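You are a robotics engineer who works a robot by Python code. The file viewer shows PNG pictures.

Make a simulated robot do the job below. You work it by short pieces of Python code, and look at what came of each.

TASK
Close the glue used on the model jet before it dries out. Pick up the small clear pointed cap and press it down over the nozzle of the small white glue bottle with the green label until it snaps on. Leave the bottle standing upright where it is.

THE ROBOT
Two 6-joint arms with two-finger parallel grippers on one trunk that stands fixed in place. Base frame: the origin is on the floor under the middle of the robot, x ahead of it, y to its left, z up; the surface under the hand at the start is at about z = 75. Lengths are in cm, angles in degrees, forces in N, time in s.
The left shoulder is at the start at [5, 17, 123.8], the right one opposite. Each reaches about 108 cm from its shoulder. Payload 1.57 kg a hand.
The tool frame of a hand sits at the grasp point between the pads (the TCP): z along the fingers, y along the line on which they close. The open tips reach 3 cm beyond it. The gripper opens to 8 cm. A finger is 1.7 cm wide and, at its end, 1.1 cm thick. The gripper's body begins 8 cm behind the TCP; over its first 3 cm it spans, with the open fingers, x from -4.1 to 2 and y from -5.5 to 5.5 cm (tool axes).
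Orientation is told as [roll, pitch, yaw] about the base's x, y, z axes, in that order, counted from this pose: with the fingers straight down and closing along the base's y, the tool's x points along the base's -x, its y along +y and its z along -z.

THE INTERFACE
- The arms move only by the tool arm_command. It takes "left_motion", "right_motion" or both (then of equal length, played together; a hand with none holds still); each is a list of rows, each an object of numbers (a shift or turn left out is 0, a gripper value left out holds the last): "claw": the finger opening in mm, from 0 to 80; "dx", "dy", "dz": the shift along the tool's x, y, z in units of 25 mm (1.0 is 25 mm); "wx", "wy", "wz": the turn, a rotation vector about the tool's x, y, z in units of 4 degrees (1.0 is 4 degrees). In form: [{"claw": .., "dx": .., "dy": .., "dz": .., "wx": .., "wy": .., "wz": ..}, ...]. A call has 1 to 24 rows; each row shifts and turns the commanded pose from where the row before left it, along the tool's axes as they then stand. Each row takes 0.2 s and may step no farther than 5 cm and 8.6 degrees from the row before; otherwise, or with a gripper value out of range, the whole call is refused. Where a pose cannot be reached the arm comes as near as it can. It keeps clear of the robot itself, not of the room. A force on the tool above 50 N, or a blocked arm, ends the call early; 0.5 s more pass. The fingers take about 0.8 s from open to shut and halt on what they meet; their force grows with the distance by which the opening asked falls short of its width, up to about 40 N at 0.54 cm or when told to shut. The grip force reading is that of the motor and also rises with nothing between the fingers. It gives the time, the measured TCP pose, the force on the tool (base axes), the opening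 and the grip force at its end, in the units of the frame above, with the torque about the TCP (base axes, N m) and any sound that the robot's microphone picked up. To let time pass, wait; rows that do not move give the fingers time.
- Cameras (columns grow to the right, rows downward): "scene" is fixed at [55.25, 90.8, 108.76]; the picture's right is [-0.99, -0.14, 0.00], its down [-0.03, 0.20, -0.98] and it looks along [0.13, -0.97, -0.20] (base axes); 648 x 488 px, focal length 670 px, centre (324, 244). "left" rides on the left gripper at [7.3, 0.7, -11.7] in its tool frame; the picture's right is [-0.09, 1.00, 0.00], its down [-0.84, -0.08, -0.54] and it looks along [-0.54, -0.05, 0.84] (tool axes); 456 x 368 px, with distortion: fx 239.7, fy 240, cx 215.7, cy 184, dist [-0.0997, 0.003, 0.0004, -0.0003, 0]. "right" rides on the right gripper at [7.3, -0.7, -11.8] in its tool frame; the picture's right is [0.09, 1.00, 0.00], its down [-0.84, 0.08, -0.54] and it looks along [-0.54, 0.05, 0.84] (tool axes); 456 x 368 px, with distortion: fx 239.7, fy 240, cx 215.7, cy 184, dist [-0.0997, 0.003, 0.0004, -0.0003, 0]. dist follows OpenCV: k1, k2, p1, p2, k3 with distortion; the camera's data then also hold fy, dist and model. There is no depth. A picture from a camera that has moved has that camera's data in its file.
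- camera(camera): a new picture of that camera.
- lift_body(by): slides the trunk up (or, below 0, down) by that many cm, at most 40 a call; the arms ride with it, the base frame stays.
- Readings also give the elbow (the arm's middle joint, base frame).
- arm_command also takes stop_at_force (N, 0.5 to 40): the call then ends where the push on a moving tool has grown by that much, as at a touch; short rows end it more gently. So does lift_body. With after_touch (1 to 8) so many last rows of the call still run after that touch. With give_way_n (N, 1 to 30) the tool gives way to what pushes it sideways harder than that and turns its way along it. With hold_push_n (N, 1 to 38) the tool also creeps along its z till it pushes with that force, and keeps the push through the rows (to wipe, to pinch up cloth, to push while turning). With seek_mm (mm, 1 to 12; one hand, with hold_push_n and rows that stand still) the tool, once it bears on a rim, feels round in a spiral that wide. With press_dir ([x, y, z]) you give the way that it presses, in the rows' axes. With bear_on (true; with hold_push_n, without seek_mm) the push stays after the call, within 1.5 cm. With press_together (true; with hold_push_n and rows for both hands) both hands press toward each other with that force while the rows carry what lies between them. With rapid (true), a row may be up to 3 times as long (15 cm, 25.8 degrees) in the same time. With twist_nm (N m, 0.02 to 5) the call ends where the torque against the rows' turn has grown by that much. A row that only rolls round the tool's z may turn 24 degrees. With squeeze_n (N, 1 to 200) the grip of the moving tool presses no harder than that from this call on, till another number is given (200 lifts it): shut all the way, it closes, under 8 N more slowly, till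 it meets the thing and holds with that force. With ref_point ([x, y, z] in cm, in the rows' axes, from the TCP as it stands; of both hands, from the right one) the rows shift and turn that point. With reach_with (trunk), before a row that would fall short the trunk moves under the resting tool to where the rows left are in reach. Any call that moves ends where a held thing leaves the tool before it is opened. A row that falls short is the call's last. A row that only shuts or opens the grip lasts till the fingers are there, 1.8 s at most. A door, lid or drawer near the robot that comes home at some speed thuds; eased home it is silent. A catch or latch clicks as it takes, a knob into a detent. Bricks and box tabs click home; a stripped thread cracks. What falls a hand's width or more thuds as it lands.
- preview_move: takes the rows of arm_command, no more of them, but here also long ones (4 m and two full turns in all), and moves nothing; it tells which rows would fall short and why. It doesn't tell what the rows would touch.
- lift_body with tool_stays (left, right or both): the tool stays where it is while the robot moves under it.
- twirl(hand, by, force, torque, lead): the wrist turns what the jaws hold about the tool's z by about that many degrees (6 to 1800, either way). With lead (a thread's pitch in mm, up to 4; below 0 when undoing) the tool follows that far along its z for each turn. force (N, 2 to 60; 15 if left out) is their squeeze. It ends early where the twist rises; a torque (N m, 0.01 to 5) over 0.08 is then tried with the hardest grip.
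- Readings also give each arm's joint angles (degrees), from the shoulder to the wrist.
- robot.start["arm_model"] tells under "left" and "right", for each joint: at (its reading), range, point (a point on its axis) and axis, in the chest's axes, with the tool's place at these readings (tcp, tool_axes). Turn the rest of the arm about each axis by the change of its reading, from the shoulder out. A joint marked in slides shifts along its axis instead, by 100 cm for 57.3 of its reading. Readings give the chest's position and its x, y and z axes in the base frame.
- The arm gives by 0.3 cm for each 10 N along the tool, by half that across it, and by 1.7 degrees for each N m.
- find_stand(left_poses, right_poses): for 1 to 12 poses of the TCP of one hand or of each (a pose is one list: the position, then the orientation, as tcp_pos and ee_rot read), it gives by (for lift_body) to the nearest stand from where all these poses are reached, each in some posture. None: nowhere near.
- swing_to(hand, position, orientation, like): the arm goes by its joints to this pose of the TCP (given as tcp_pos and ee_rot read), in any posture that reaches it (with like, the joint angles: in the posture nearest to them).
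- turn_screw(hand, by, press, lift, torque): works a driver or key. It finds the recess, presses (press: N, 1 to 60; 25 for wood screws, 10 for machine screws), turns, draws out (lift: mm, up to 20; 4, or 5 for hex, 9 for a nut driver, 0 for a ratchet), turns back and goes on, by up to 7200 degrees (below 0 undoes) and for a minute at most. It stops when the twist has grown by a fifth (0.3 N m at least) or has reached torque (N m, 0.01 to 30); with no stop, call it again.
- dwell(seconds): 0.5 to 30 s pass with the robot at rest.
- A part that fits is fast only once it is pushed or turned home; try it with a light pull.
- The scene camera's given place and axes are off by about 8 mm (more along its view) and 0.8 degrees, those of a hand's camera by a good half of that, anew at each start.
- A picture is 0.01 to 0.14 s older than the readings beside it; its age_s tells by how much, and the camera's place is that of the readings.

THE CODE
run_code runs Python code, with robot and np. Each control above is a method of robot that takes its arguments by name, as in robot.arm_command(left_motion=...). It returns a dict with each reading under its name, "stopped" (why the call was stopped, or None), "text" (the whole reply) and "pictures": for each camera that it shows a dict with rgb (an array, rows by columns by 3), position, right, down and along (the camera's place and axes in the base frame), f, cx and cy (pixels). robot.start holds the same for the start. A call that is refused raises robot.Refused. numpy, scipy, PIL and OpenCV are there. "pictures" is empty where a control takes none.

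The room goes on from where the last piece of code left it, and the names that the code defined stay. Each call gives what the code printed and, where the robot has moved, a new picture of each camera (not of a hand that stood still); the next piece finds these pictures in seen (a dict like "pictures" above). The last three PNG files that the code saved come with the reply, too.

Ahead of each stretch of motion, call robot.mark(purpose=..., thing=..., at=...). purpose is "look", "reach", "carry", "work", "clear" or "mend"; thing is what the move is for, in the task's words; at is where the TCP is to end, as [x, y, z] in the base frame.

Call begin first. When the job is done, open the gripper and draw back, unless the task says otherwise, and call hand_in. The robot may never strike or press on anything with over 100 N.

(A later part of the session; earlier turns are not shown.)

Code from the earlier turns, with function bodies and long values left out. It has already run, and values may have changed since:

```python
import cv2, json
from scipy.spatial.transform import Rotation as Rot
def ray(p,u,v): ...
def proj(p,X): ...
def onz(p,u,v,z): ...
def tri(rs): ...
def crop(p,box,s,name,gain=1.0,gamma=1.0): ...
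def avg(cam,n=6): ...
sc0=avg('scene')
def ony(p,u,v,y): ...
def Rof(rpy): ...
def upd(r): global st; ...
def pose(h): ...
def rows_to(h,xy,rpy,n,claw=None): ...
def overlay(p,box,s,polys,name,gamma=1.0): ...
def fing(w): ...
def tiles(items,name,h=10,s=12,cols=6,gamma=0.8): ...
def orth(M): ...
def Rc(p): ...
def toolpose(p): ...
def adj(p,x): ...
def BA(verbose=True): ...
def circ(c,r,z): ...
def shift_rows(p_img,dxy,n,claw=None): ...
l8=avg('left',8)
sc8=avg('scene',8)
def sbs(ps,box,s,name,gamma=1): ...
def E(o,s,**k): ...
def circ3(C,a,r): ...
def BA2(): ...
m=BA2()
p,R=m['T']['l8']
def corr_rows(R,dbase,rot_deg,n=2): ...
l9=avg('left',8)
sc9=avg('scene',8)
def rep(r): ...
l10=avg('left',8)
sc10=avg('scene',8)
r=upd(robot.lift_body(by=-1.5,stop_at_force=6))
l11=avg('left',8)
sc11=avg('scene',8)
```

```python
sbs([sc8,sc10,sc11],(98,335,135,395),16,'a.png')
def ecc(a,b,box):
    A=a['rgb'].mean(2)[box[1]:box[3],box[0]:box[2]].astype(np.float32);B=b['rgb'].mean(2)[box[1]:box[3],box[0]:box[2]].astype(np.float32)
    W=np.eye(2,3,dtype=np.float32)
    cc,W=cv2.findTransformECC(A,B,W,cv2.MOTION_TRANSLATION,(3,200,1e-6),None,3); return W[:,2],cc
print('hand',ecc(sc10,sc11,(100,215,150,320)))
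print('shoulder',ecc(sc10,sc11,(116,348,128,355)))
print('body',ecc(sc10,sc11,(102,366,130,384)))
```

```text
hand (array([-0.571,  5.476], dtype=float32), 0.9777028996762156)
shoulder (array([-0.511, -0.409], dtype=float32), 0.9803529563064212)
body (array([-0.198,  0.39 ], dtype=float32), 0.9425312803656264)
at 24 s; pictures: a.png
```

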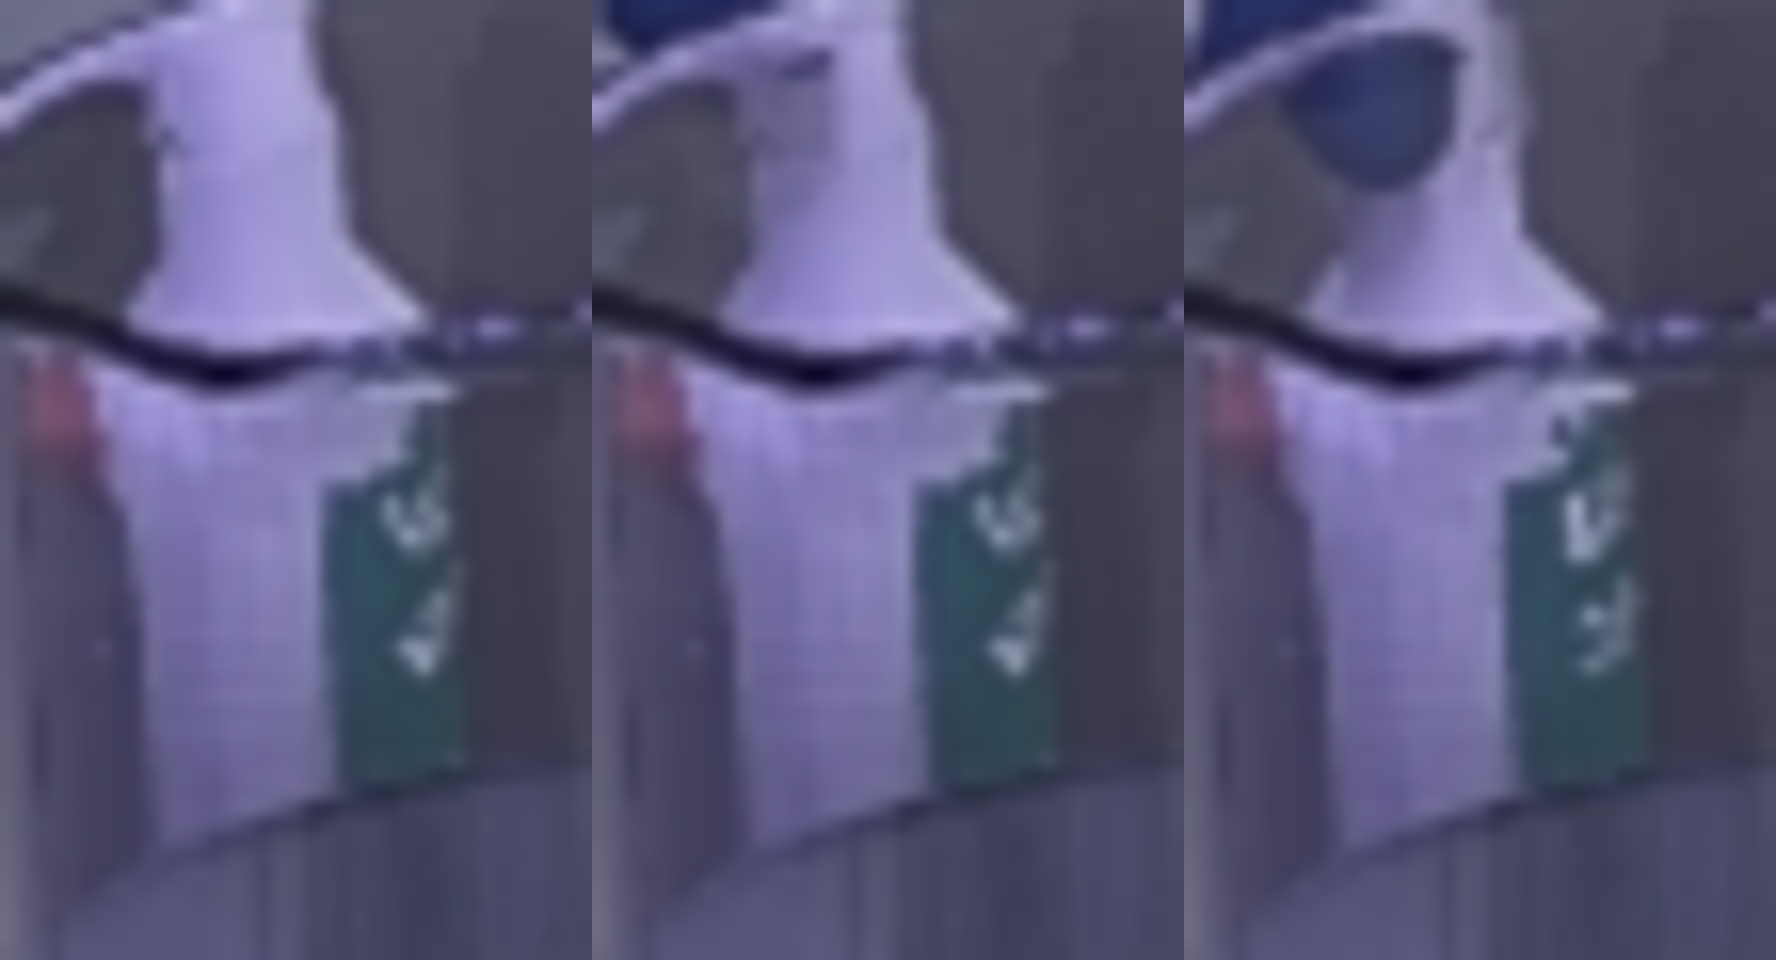

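```python
r=upd(robot.lift_body(by=-0.7,stop_at_force=22)); rep(r)
l12=avg('left',8); sc12=avg('scene',8); print(toolpose(l12)[0], r['trunk travel left (down, up)'])
print('hand',ecc(sc11,sc12,(100,215,150,320)))
sbs([l11,l12],(170,75,250,215),8,'a.png')
sbs([sc11,sc12],(80,300,150,390),11,'b.png')
```

```text
['time: 24.6', 'left_tcp_pos: [90.21, 21.06, 83.58]', 'left_ee_rot: [-1.0, -20.4, 0.0]', 'left_ft_force: [-0.4, 0.1, 1.8]', 'left_torque: [0.0, 0.01, -0.05]', 'left_grip_width: 1.55', 'left_grip_force: 25.2', 'left_joint angles: [3.3, 0.0, 10.4, 11.2, 2.2, -69.7, -3.9]']
[90.203 21.062 83.376] [-54.7, 42.3]
hand (array([0.105, 6.182], dtype=float32), 0.9814673995204881)
at 25 s; pictures: scene, right, left, a.png, b.png
```

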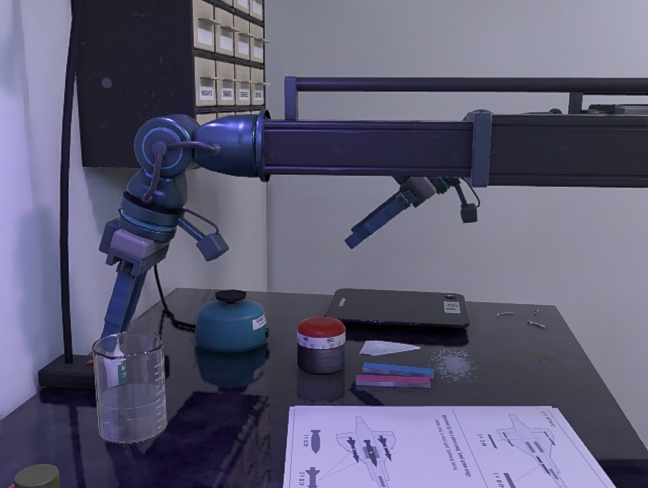

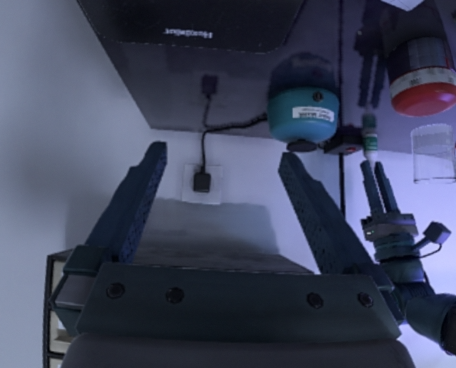

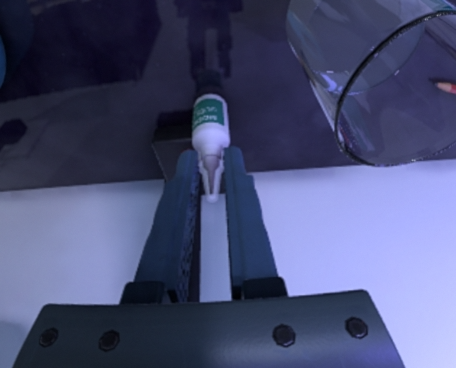

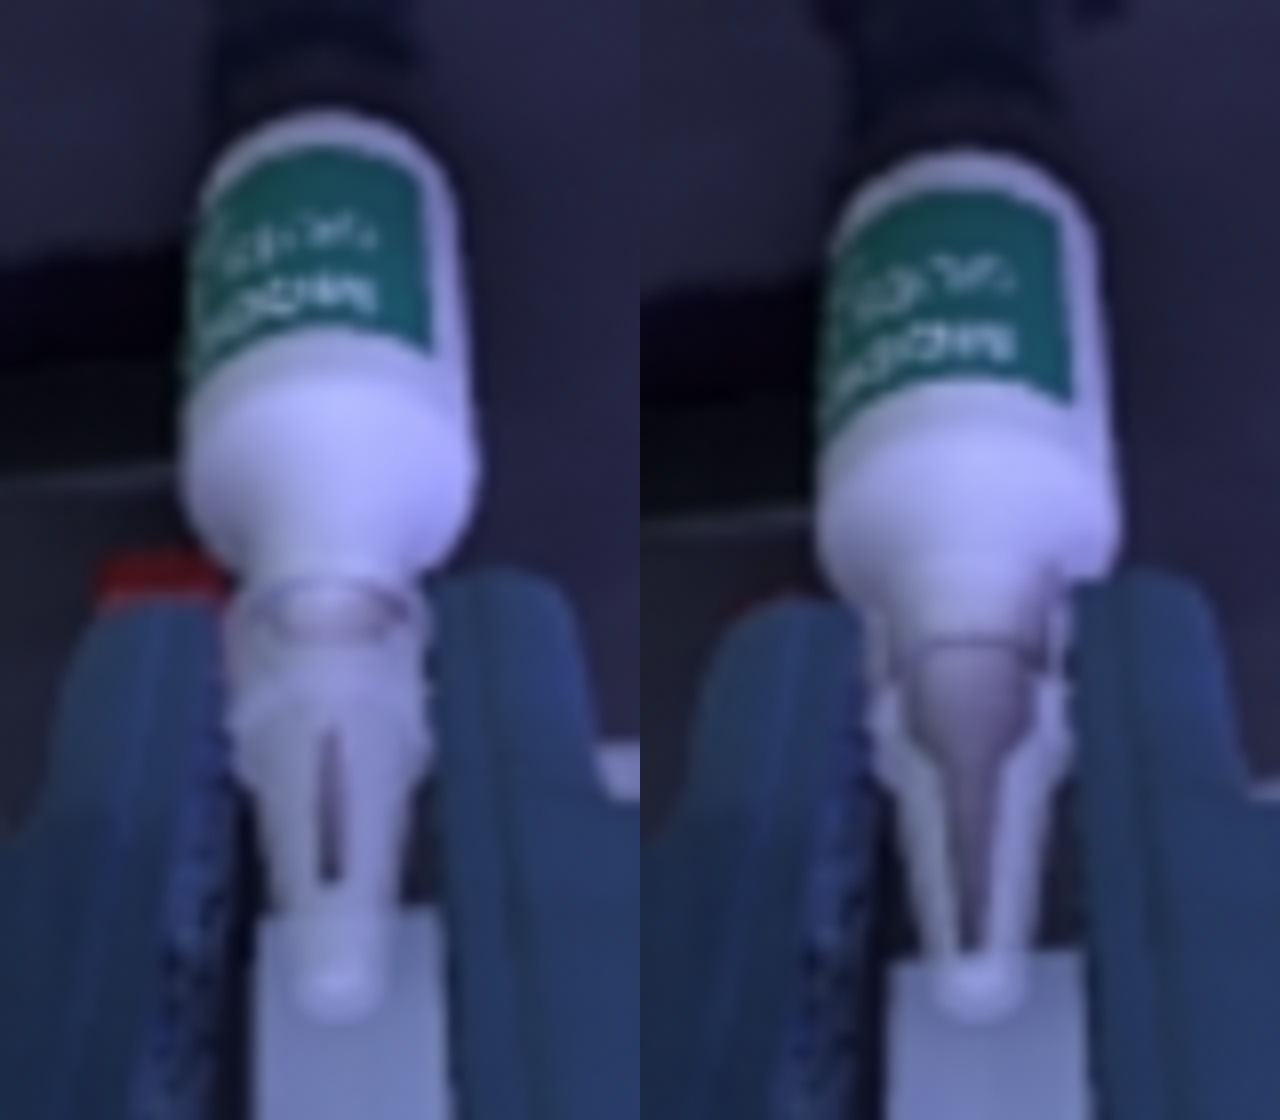

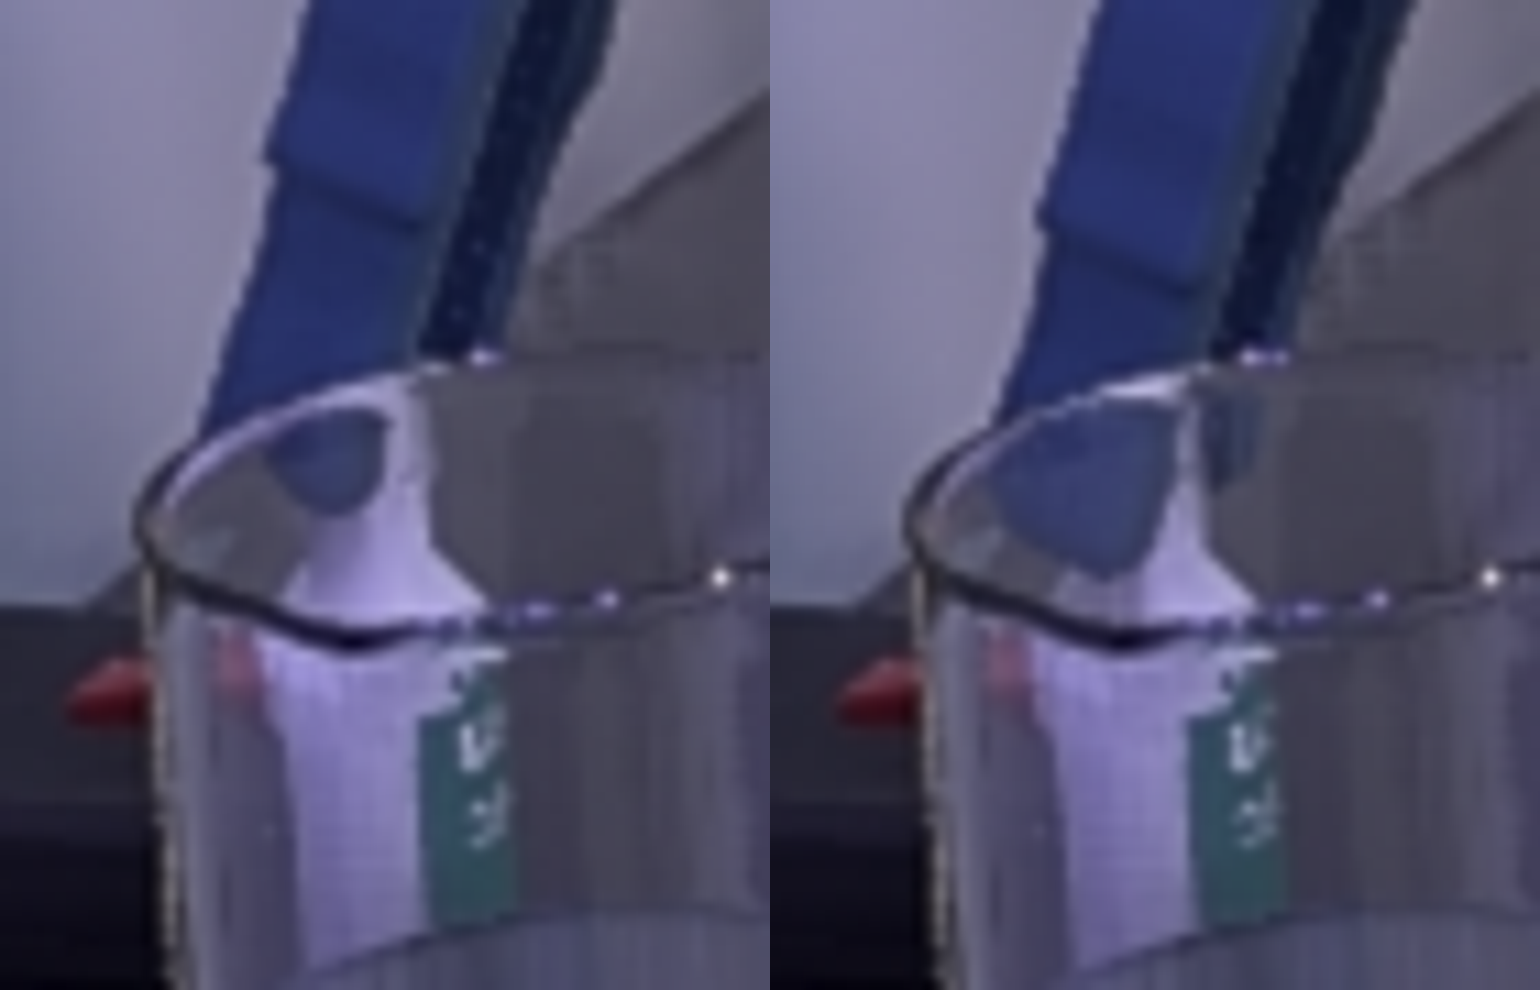

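```python
print(r['text'])
r=upd(robot.lift_body(by=-0.55,stop_at_force=22)); rep(r)
l13=avg('left',8); sc13=avg('scene',8); print(toolpose(l13)[0], r['trunk travel left (down, up)'])
print('hand',ecc(sc12,sc13,(100,215,150,320)))
sbs([l12,l13],(170,75,250,215),8,'a.png')
sbs([sc12,sc13],(80,300,150,390),11,'b.png')
```

```text
time: 24.6
left_tcp_pos: [90.21, 21.06, 83.58]
left_ee_rot: [-1.0, -20.4, 0.0]
left_ft_force: [-0.4, 0.1, 1.8]
left_torque: [0.0, 0.01, -0.05]
left_grip_width: 1.55
left_grip_force: 25.2
left_joint angles: [3.3, 0.0, 10.4, 11.2, 2.2, -69.7, -3.9]
left_elbow: [72.55, 20.75, 104.36]
right_tcp_pos: [64.0, -9.38, 90.01]
right_ee_rot: [0.4, -50.1, -0.2]
right_ft_force: [-0.4, -0.5, -0.7]
right_torque: [-0.01, -0.03, 0.0]
right_grip_width: 8.01
right_grip_force: 0.0
right_joint angles: [-10.2, 0.0, 0.8, 0.8, -11.8, -40.9, 15.7]
right_elbow: [37.38, -11.14, 104.35]
trunk travel left (down, up): [-54.7, 42.3]
chest position: [0.09, -0.02, 104.17]
chest axes: [[1.0, 0.0, -0.0012], [0.0, 1.0, -0.0001], [0.0012, 0.0001, 1.0]]
['time: 25.4', 'left_tcp_pos: [90.23, 21.14, 83.27]', 'left_ee_rot: [-1.0, -21.0, 0.0]', 'left_ft_force: [-0.1, 0.2, 21.1]', 'left_torque: [0.02, -0.17, -0.01]', 'left_grip_width: 1.56', 'left_grip_force: 26.3', 'left_joint angles: [3.3, 0.0, 10.3, 11.1, 2.3, -69.1, -3.9]', 'heard: snap']
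[90.092 21.08  83.181] [-54.2, 42.8]
hand (array([1.926, 2.499], dtype=float32), 0.9847575842020908)
at 25 s; pictures: scene, right, a.png, b.png
```

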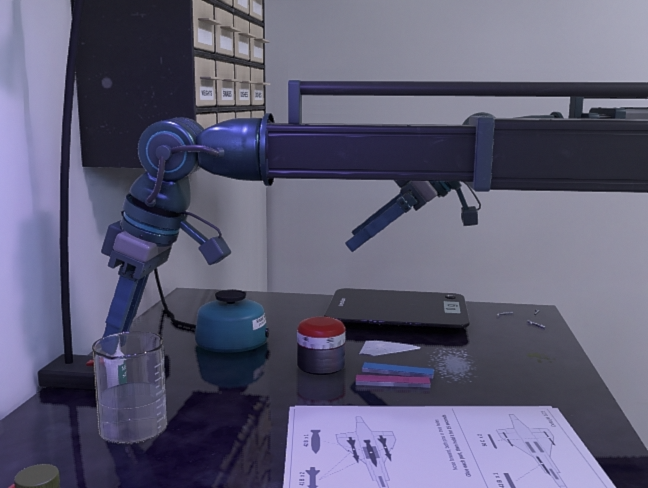

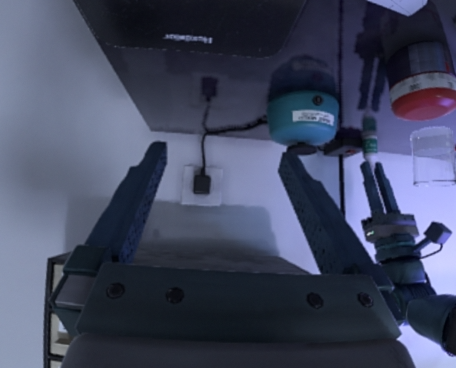

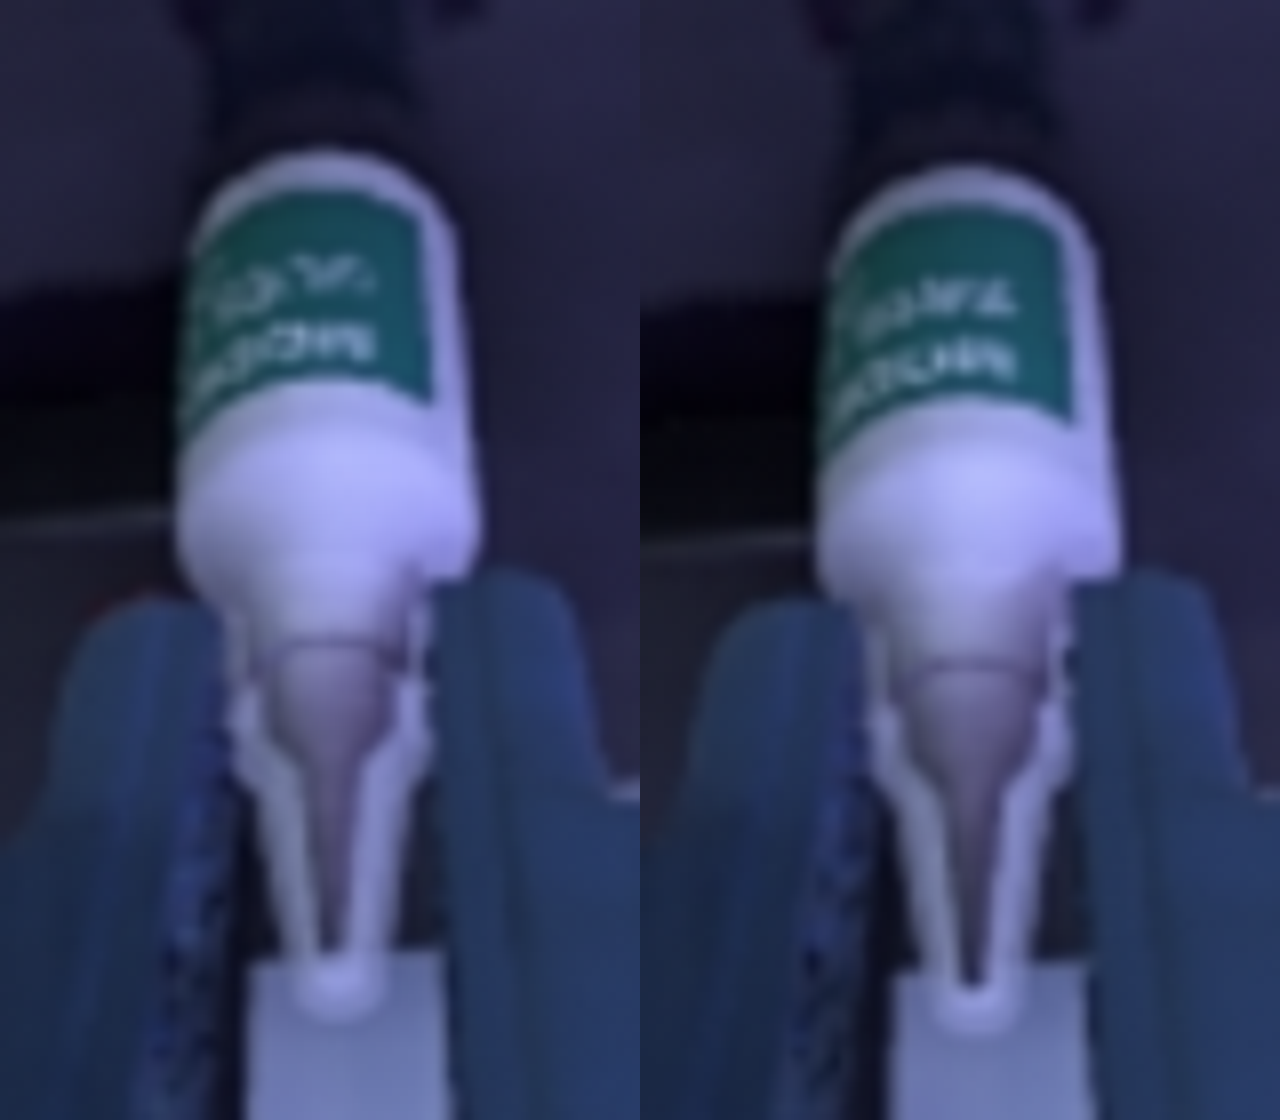

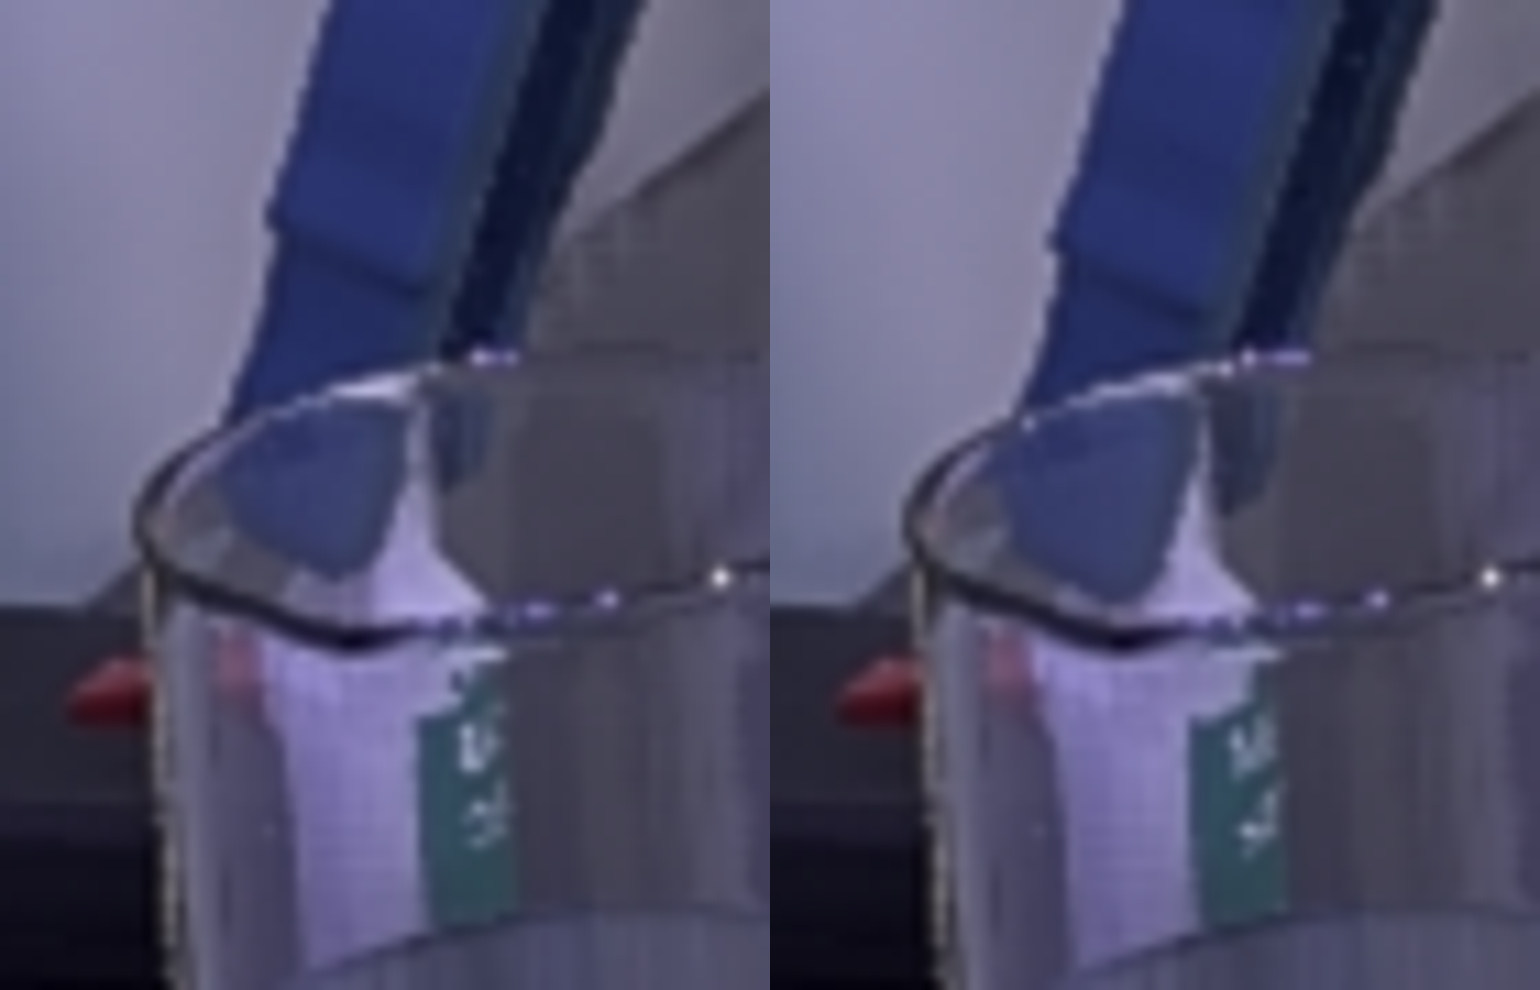

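```python
robot.mark(purpose='work',thing='light pull on the cap of the glue bottle',at=[90.2,21.05,83.55])
r=upd(robot.lift_body(by=0.65,stop_at_force=30)); rep(r)
l14=avg('left',8); sc14=avg('scene',8); print(toolpose(l14)[0], r['trunk travel left (down, up)'])
print('hand',ecc(sc13,sc14,(100,215,150,320)))
print('bottle in hand cam',ecc(l13,l14,(195,98,228,135)))
print('label in scene',ecc(sc13,sc14,(114,362,128,380)))
sbs([l13,l14],(170,75,250,215),8,'a.png')
sbs([sc13,sc14],(80,300,150,390),11,'b.png')
```

```text
['time: 26.5', 'left_tcp_pos: [90.16, 21.15, 83.59]', 'left_ee_rot: [-1.0, -20.3, 0.1]', 'left_ft_force: [-0.2, -0.3, -0.5]', 'left_torque: [0.02, 0.03, -0.01]', 'left_grip_width: 1.55', 'left_grip_force: 25.7', 'left_joint angles: [3.3, 0.0, 10.4, 11.2, 2.3, -69.7, -3.9]']
[90.164 21.058 83.452] [-54.8, 42.2]
hand (array([-1.906, -3.115], dtype=float32), 0.9833658677411687)
bottle in hand cam (array([-0.148,  0.046], dtype=float32), 0.9957004624837065)
label in scene (array([-0.766, -3.159], dtype=float32), 0.9554942255302643)
at 26 s; pictures: scene, right, left, a.png, b.png
```

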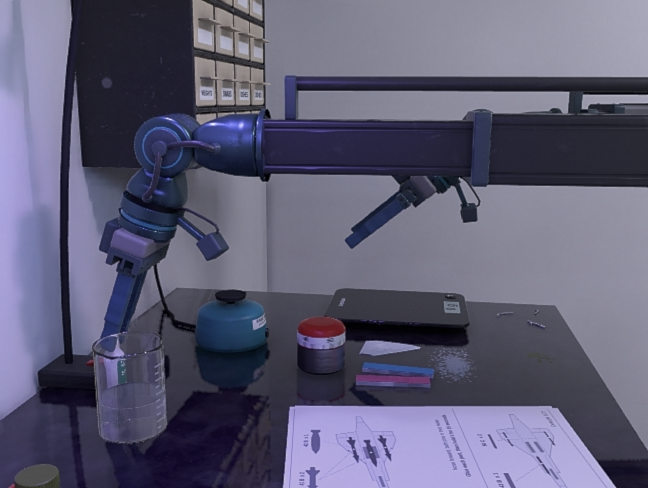

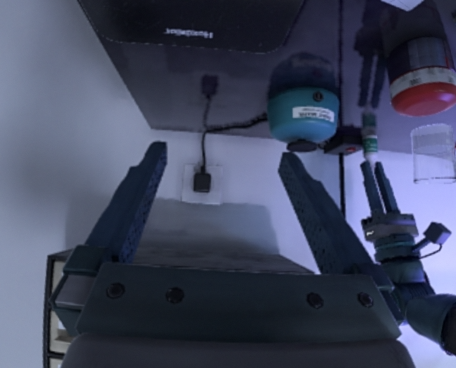

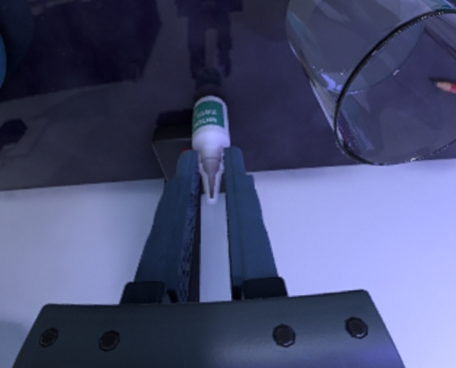

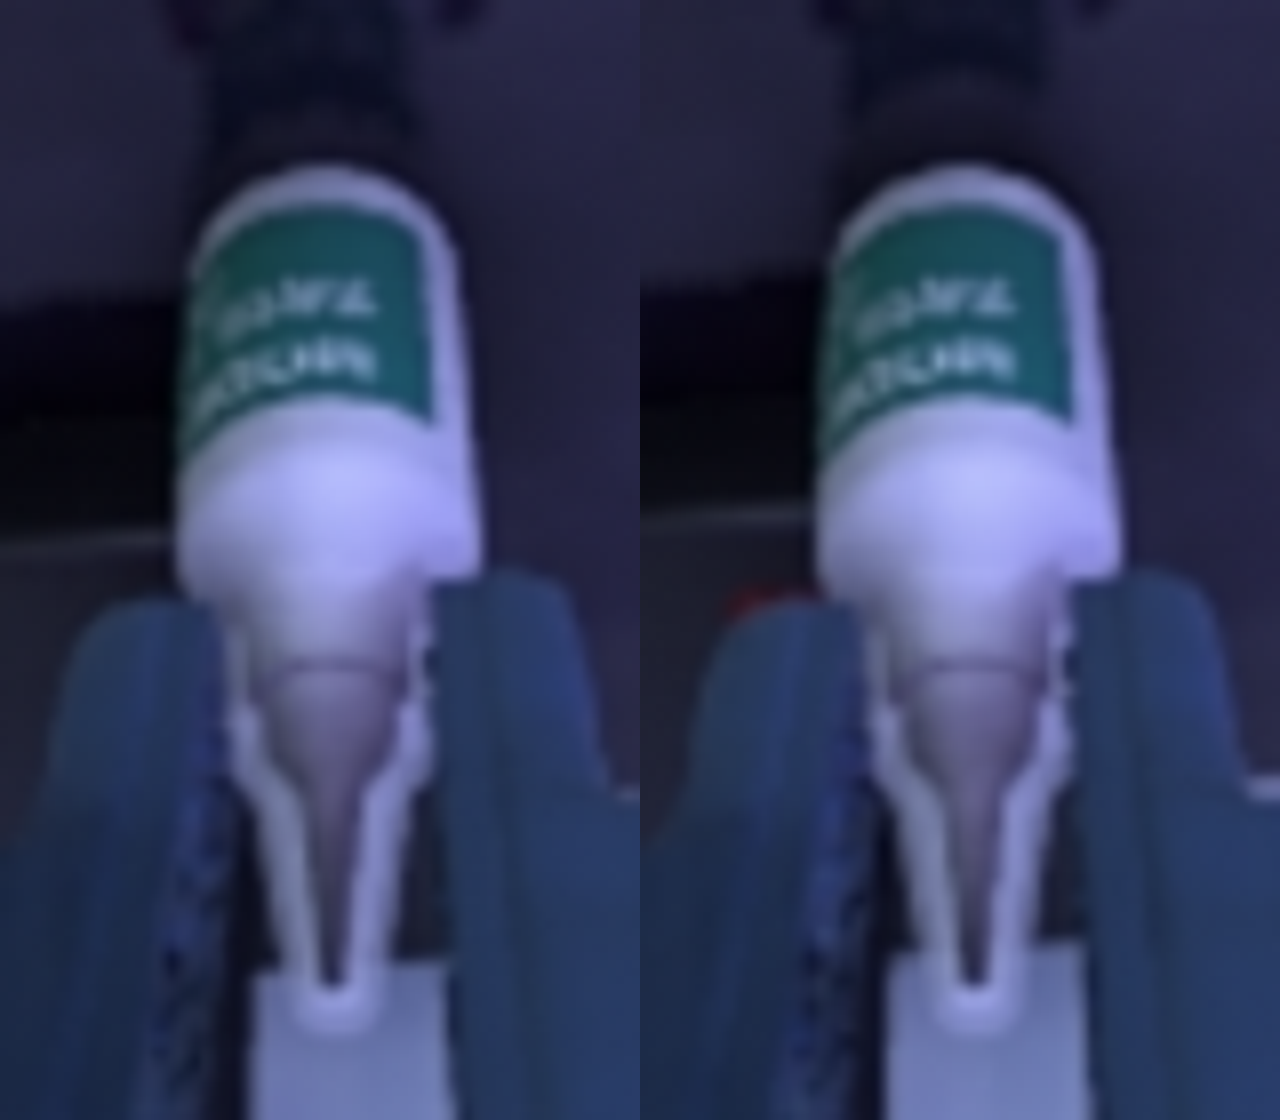

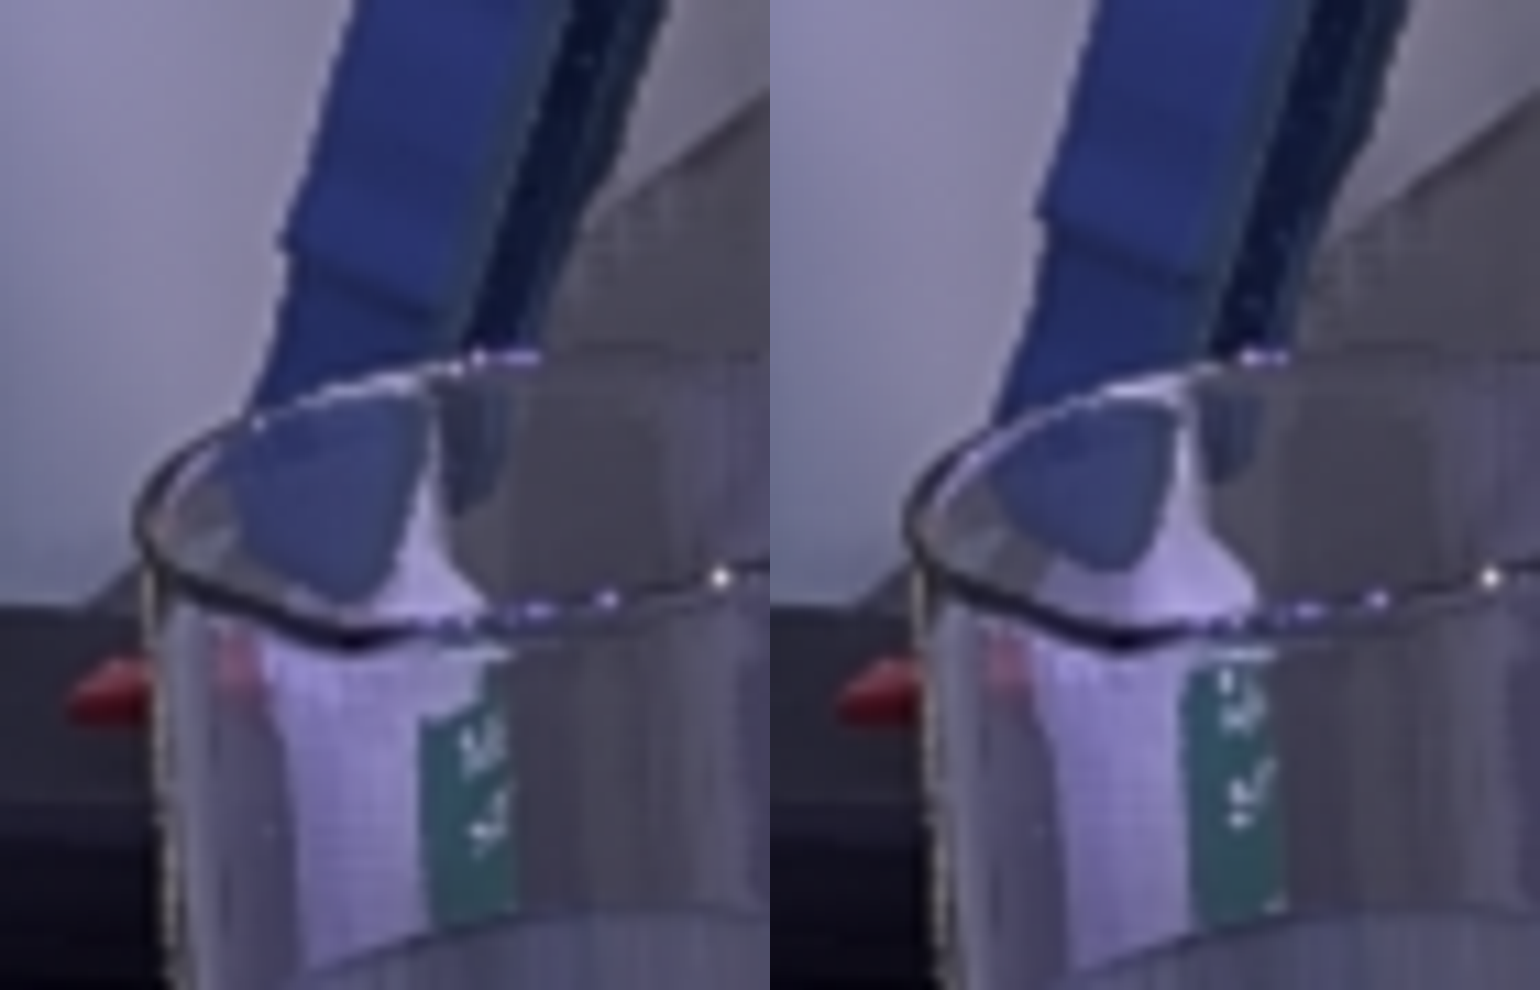

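```python
robot.mark(purpose='work',thing='glue bottle, set back after the light pull',at=[90.2,21.05,83.2])
r=upd(robot.lift_body(by=-0.35,stop_at_force=10)); rep(r)
sc15=avg('scene',8); l15=avg('left',6)
print('label in scene',ecc(sc13,sc15,(114,362,128,380)),ecc(sc8,sc15,(114,362,128,380)))
sbs([sc8,sc15],(80,300,150,390),11,'b.png')
```

```text
['time: 27.3', 'left_tcp_pos: [90.22, 21.22, 83.27]', 'left_ee_rot: [-1.0, -20.5, 0.1]', 'left_ft_force: [0.4, -0.1, 4.4]', 'left_torque: [0.01, -0.06, 0.04]', 'left_grip_width: 1.55', 'left_grip_force: 24.9', 'left_joint angles: [3.3, 0.0, 10.4, 11.2, 2.3, -69.5, -3.9]']
label in scene (array([-0.247, -0.168], dtype=float32), 0.9224298540930274) (array([-0.397,  0.014], dtype=float32), 0.8565824044664917)
at 27 s; pictures: scene, right, left, b.png
```

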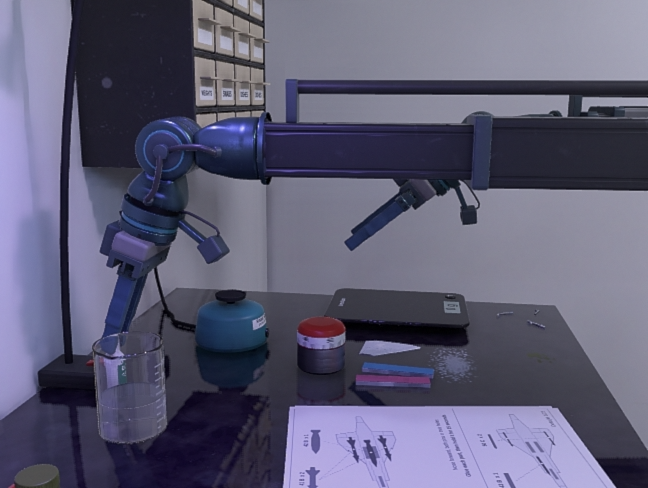

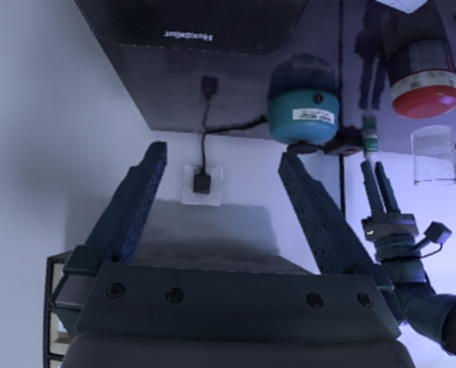

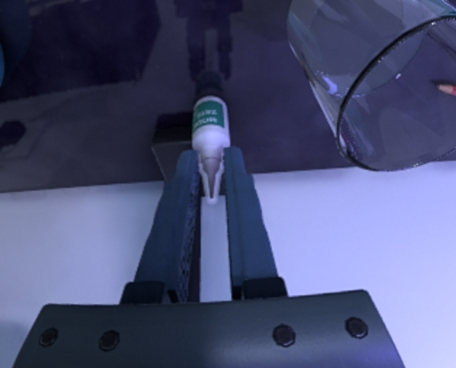

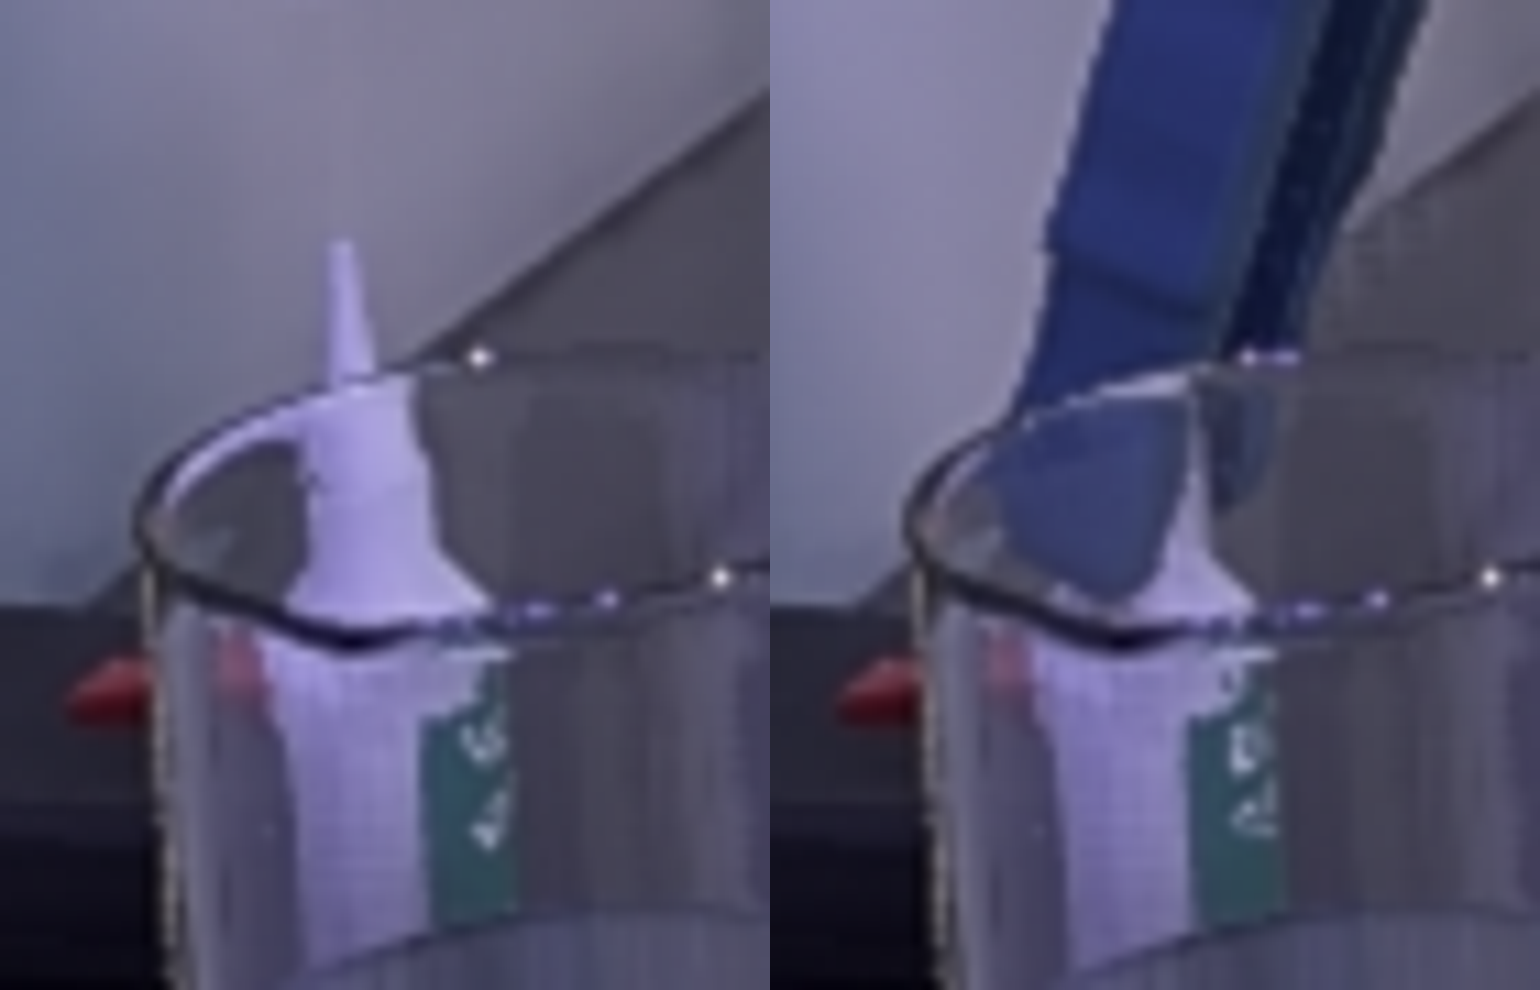

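```python
robot.mark(purpose='clear',thing='capped glue bottle',at=[79.2,21.0,91.2])
r=upd(robot.arm_command(left_motion=[dict(claw=20),dict(claw=27),dict(claw=38)])); rep(r)
assert r['left_grip_width']>3.3
r=upd(robot.lift_body(by=8)); rep(r)
l16=avg('left',8)
r=upd(robot.arm_command(left_motion=shift_rows(l16,(-11,0),6,claw=80))); rep(r)
l17=avg('left',8); sc17=avg('scene',8)
sbs([l8,l16],(175,45,245,140),9,'a.png')
sbs([sc0,sc17],(80,300,150,390),11,'b.png')
```

```text
['time: 29.1', 'left_tcp_pos: [90.24, 21.01, 83.23]', 'left_ee_rot: [-1.0, -20.5, 0.1]', 'left_ft_force: [0.2, 0.5, -0.5]', 'left_mean force: [0.05, -0.01, 1.14]', 'left_torque: [-0.05, 0.03, 0.03]', 'left_grip_width: 3.75', 'left_grip_force: 0.2', 'left_joint angles: [3.3, 0.0, 10.3, 11.2, 2.3, -69.6, -3.9]']
['time: 30.6', 'left_tcp_pos: [90.3, 21.1, 91.23]', 'left_ee_rot: [-0.9, -20.4, 0.0]', 'left_ft_force: [-0.1, -0.1, -1.5]', 'left_torque: [-0.02, 0.01, -0.03]', 'left_grip_width: 3.75', 'left_grip_force: 0.1', 'left_joint angles: [3.3, 0.0, 10.4, 11.2, 2.2, -69.6, -3.9]']
['time: 32.2', 'left_tcp_pos: [79.28, 21.19, 91.3]', 'left_ee_rot: [-1.0, -20.3, 0.0]', 'left_ft_force: [0.4, -0.6, -0.1]', 'left_torque: [0.01, 0.04, 0.01]', 'left_grip_width: 7.96', 'left_grip_force: 0.1', 'left_joint angles: [4.0, 0.0, 7.3, 8.0, 2.5, -69.7, -4.6]']
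at 32 s; pictures: scene, right, left, a.png, b.png
```

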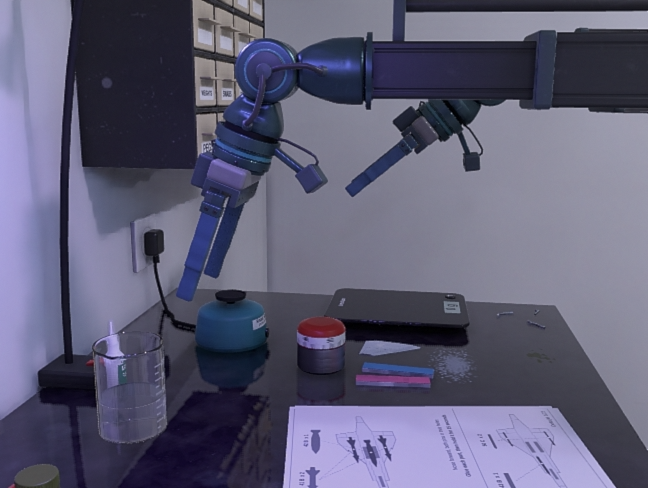

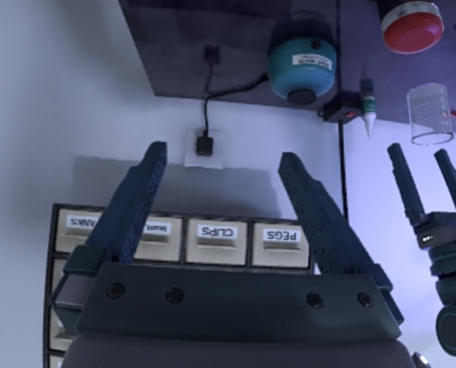

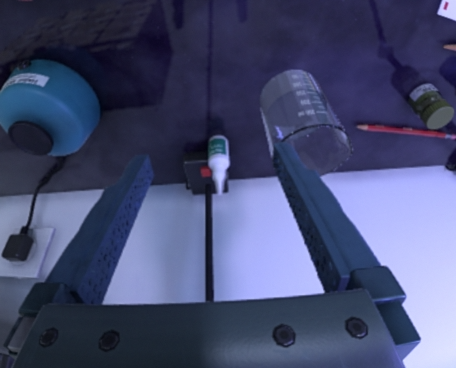

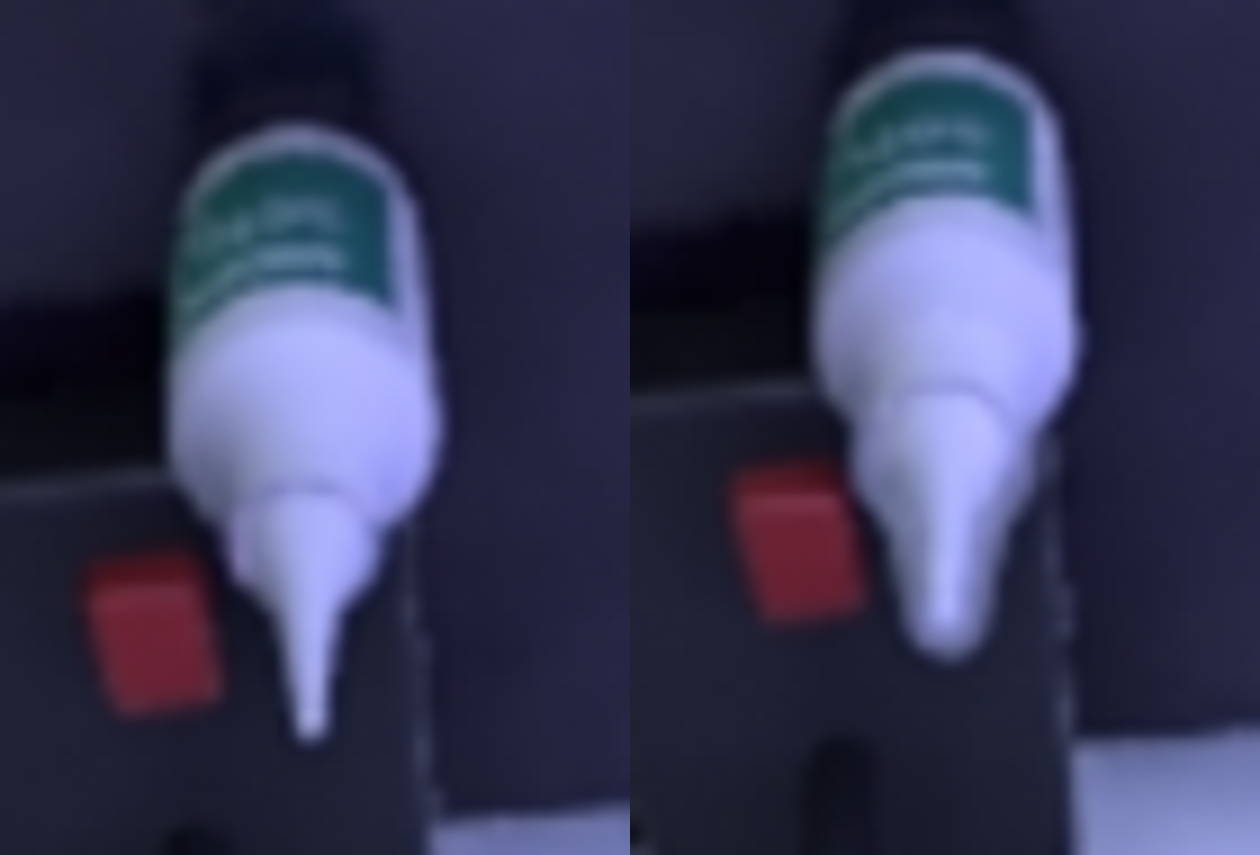

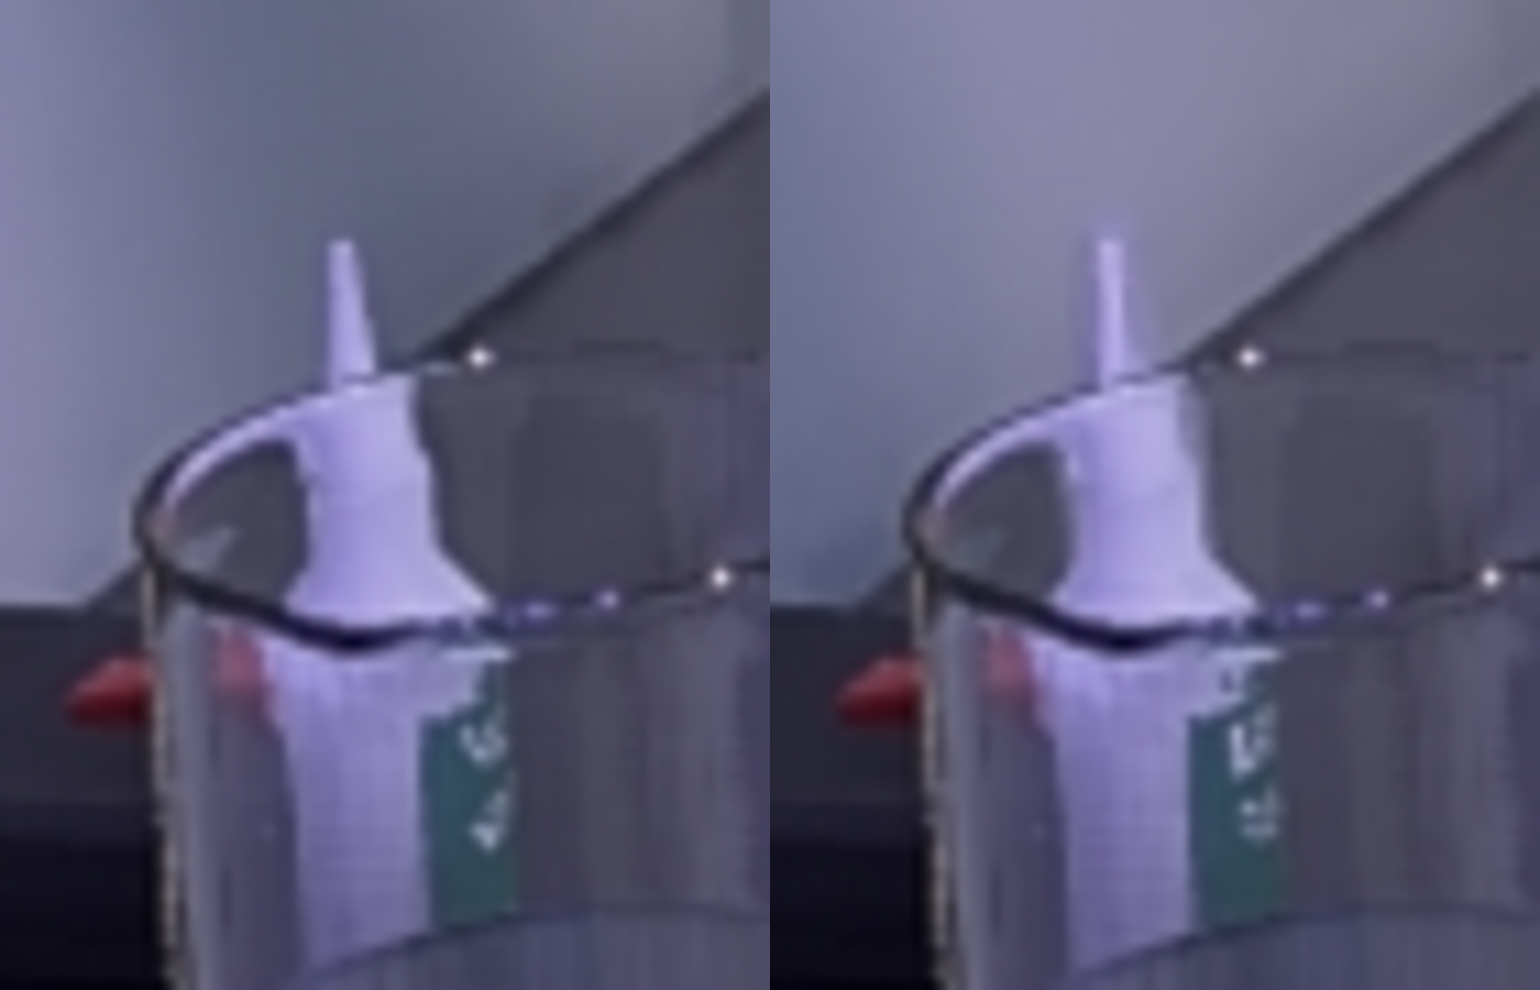

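Request:
hand_in()

```text
Handed in.
```

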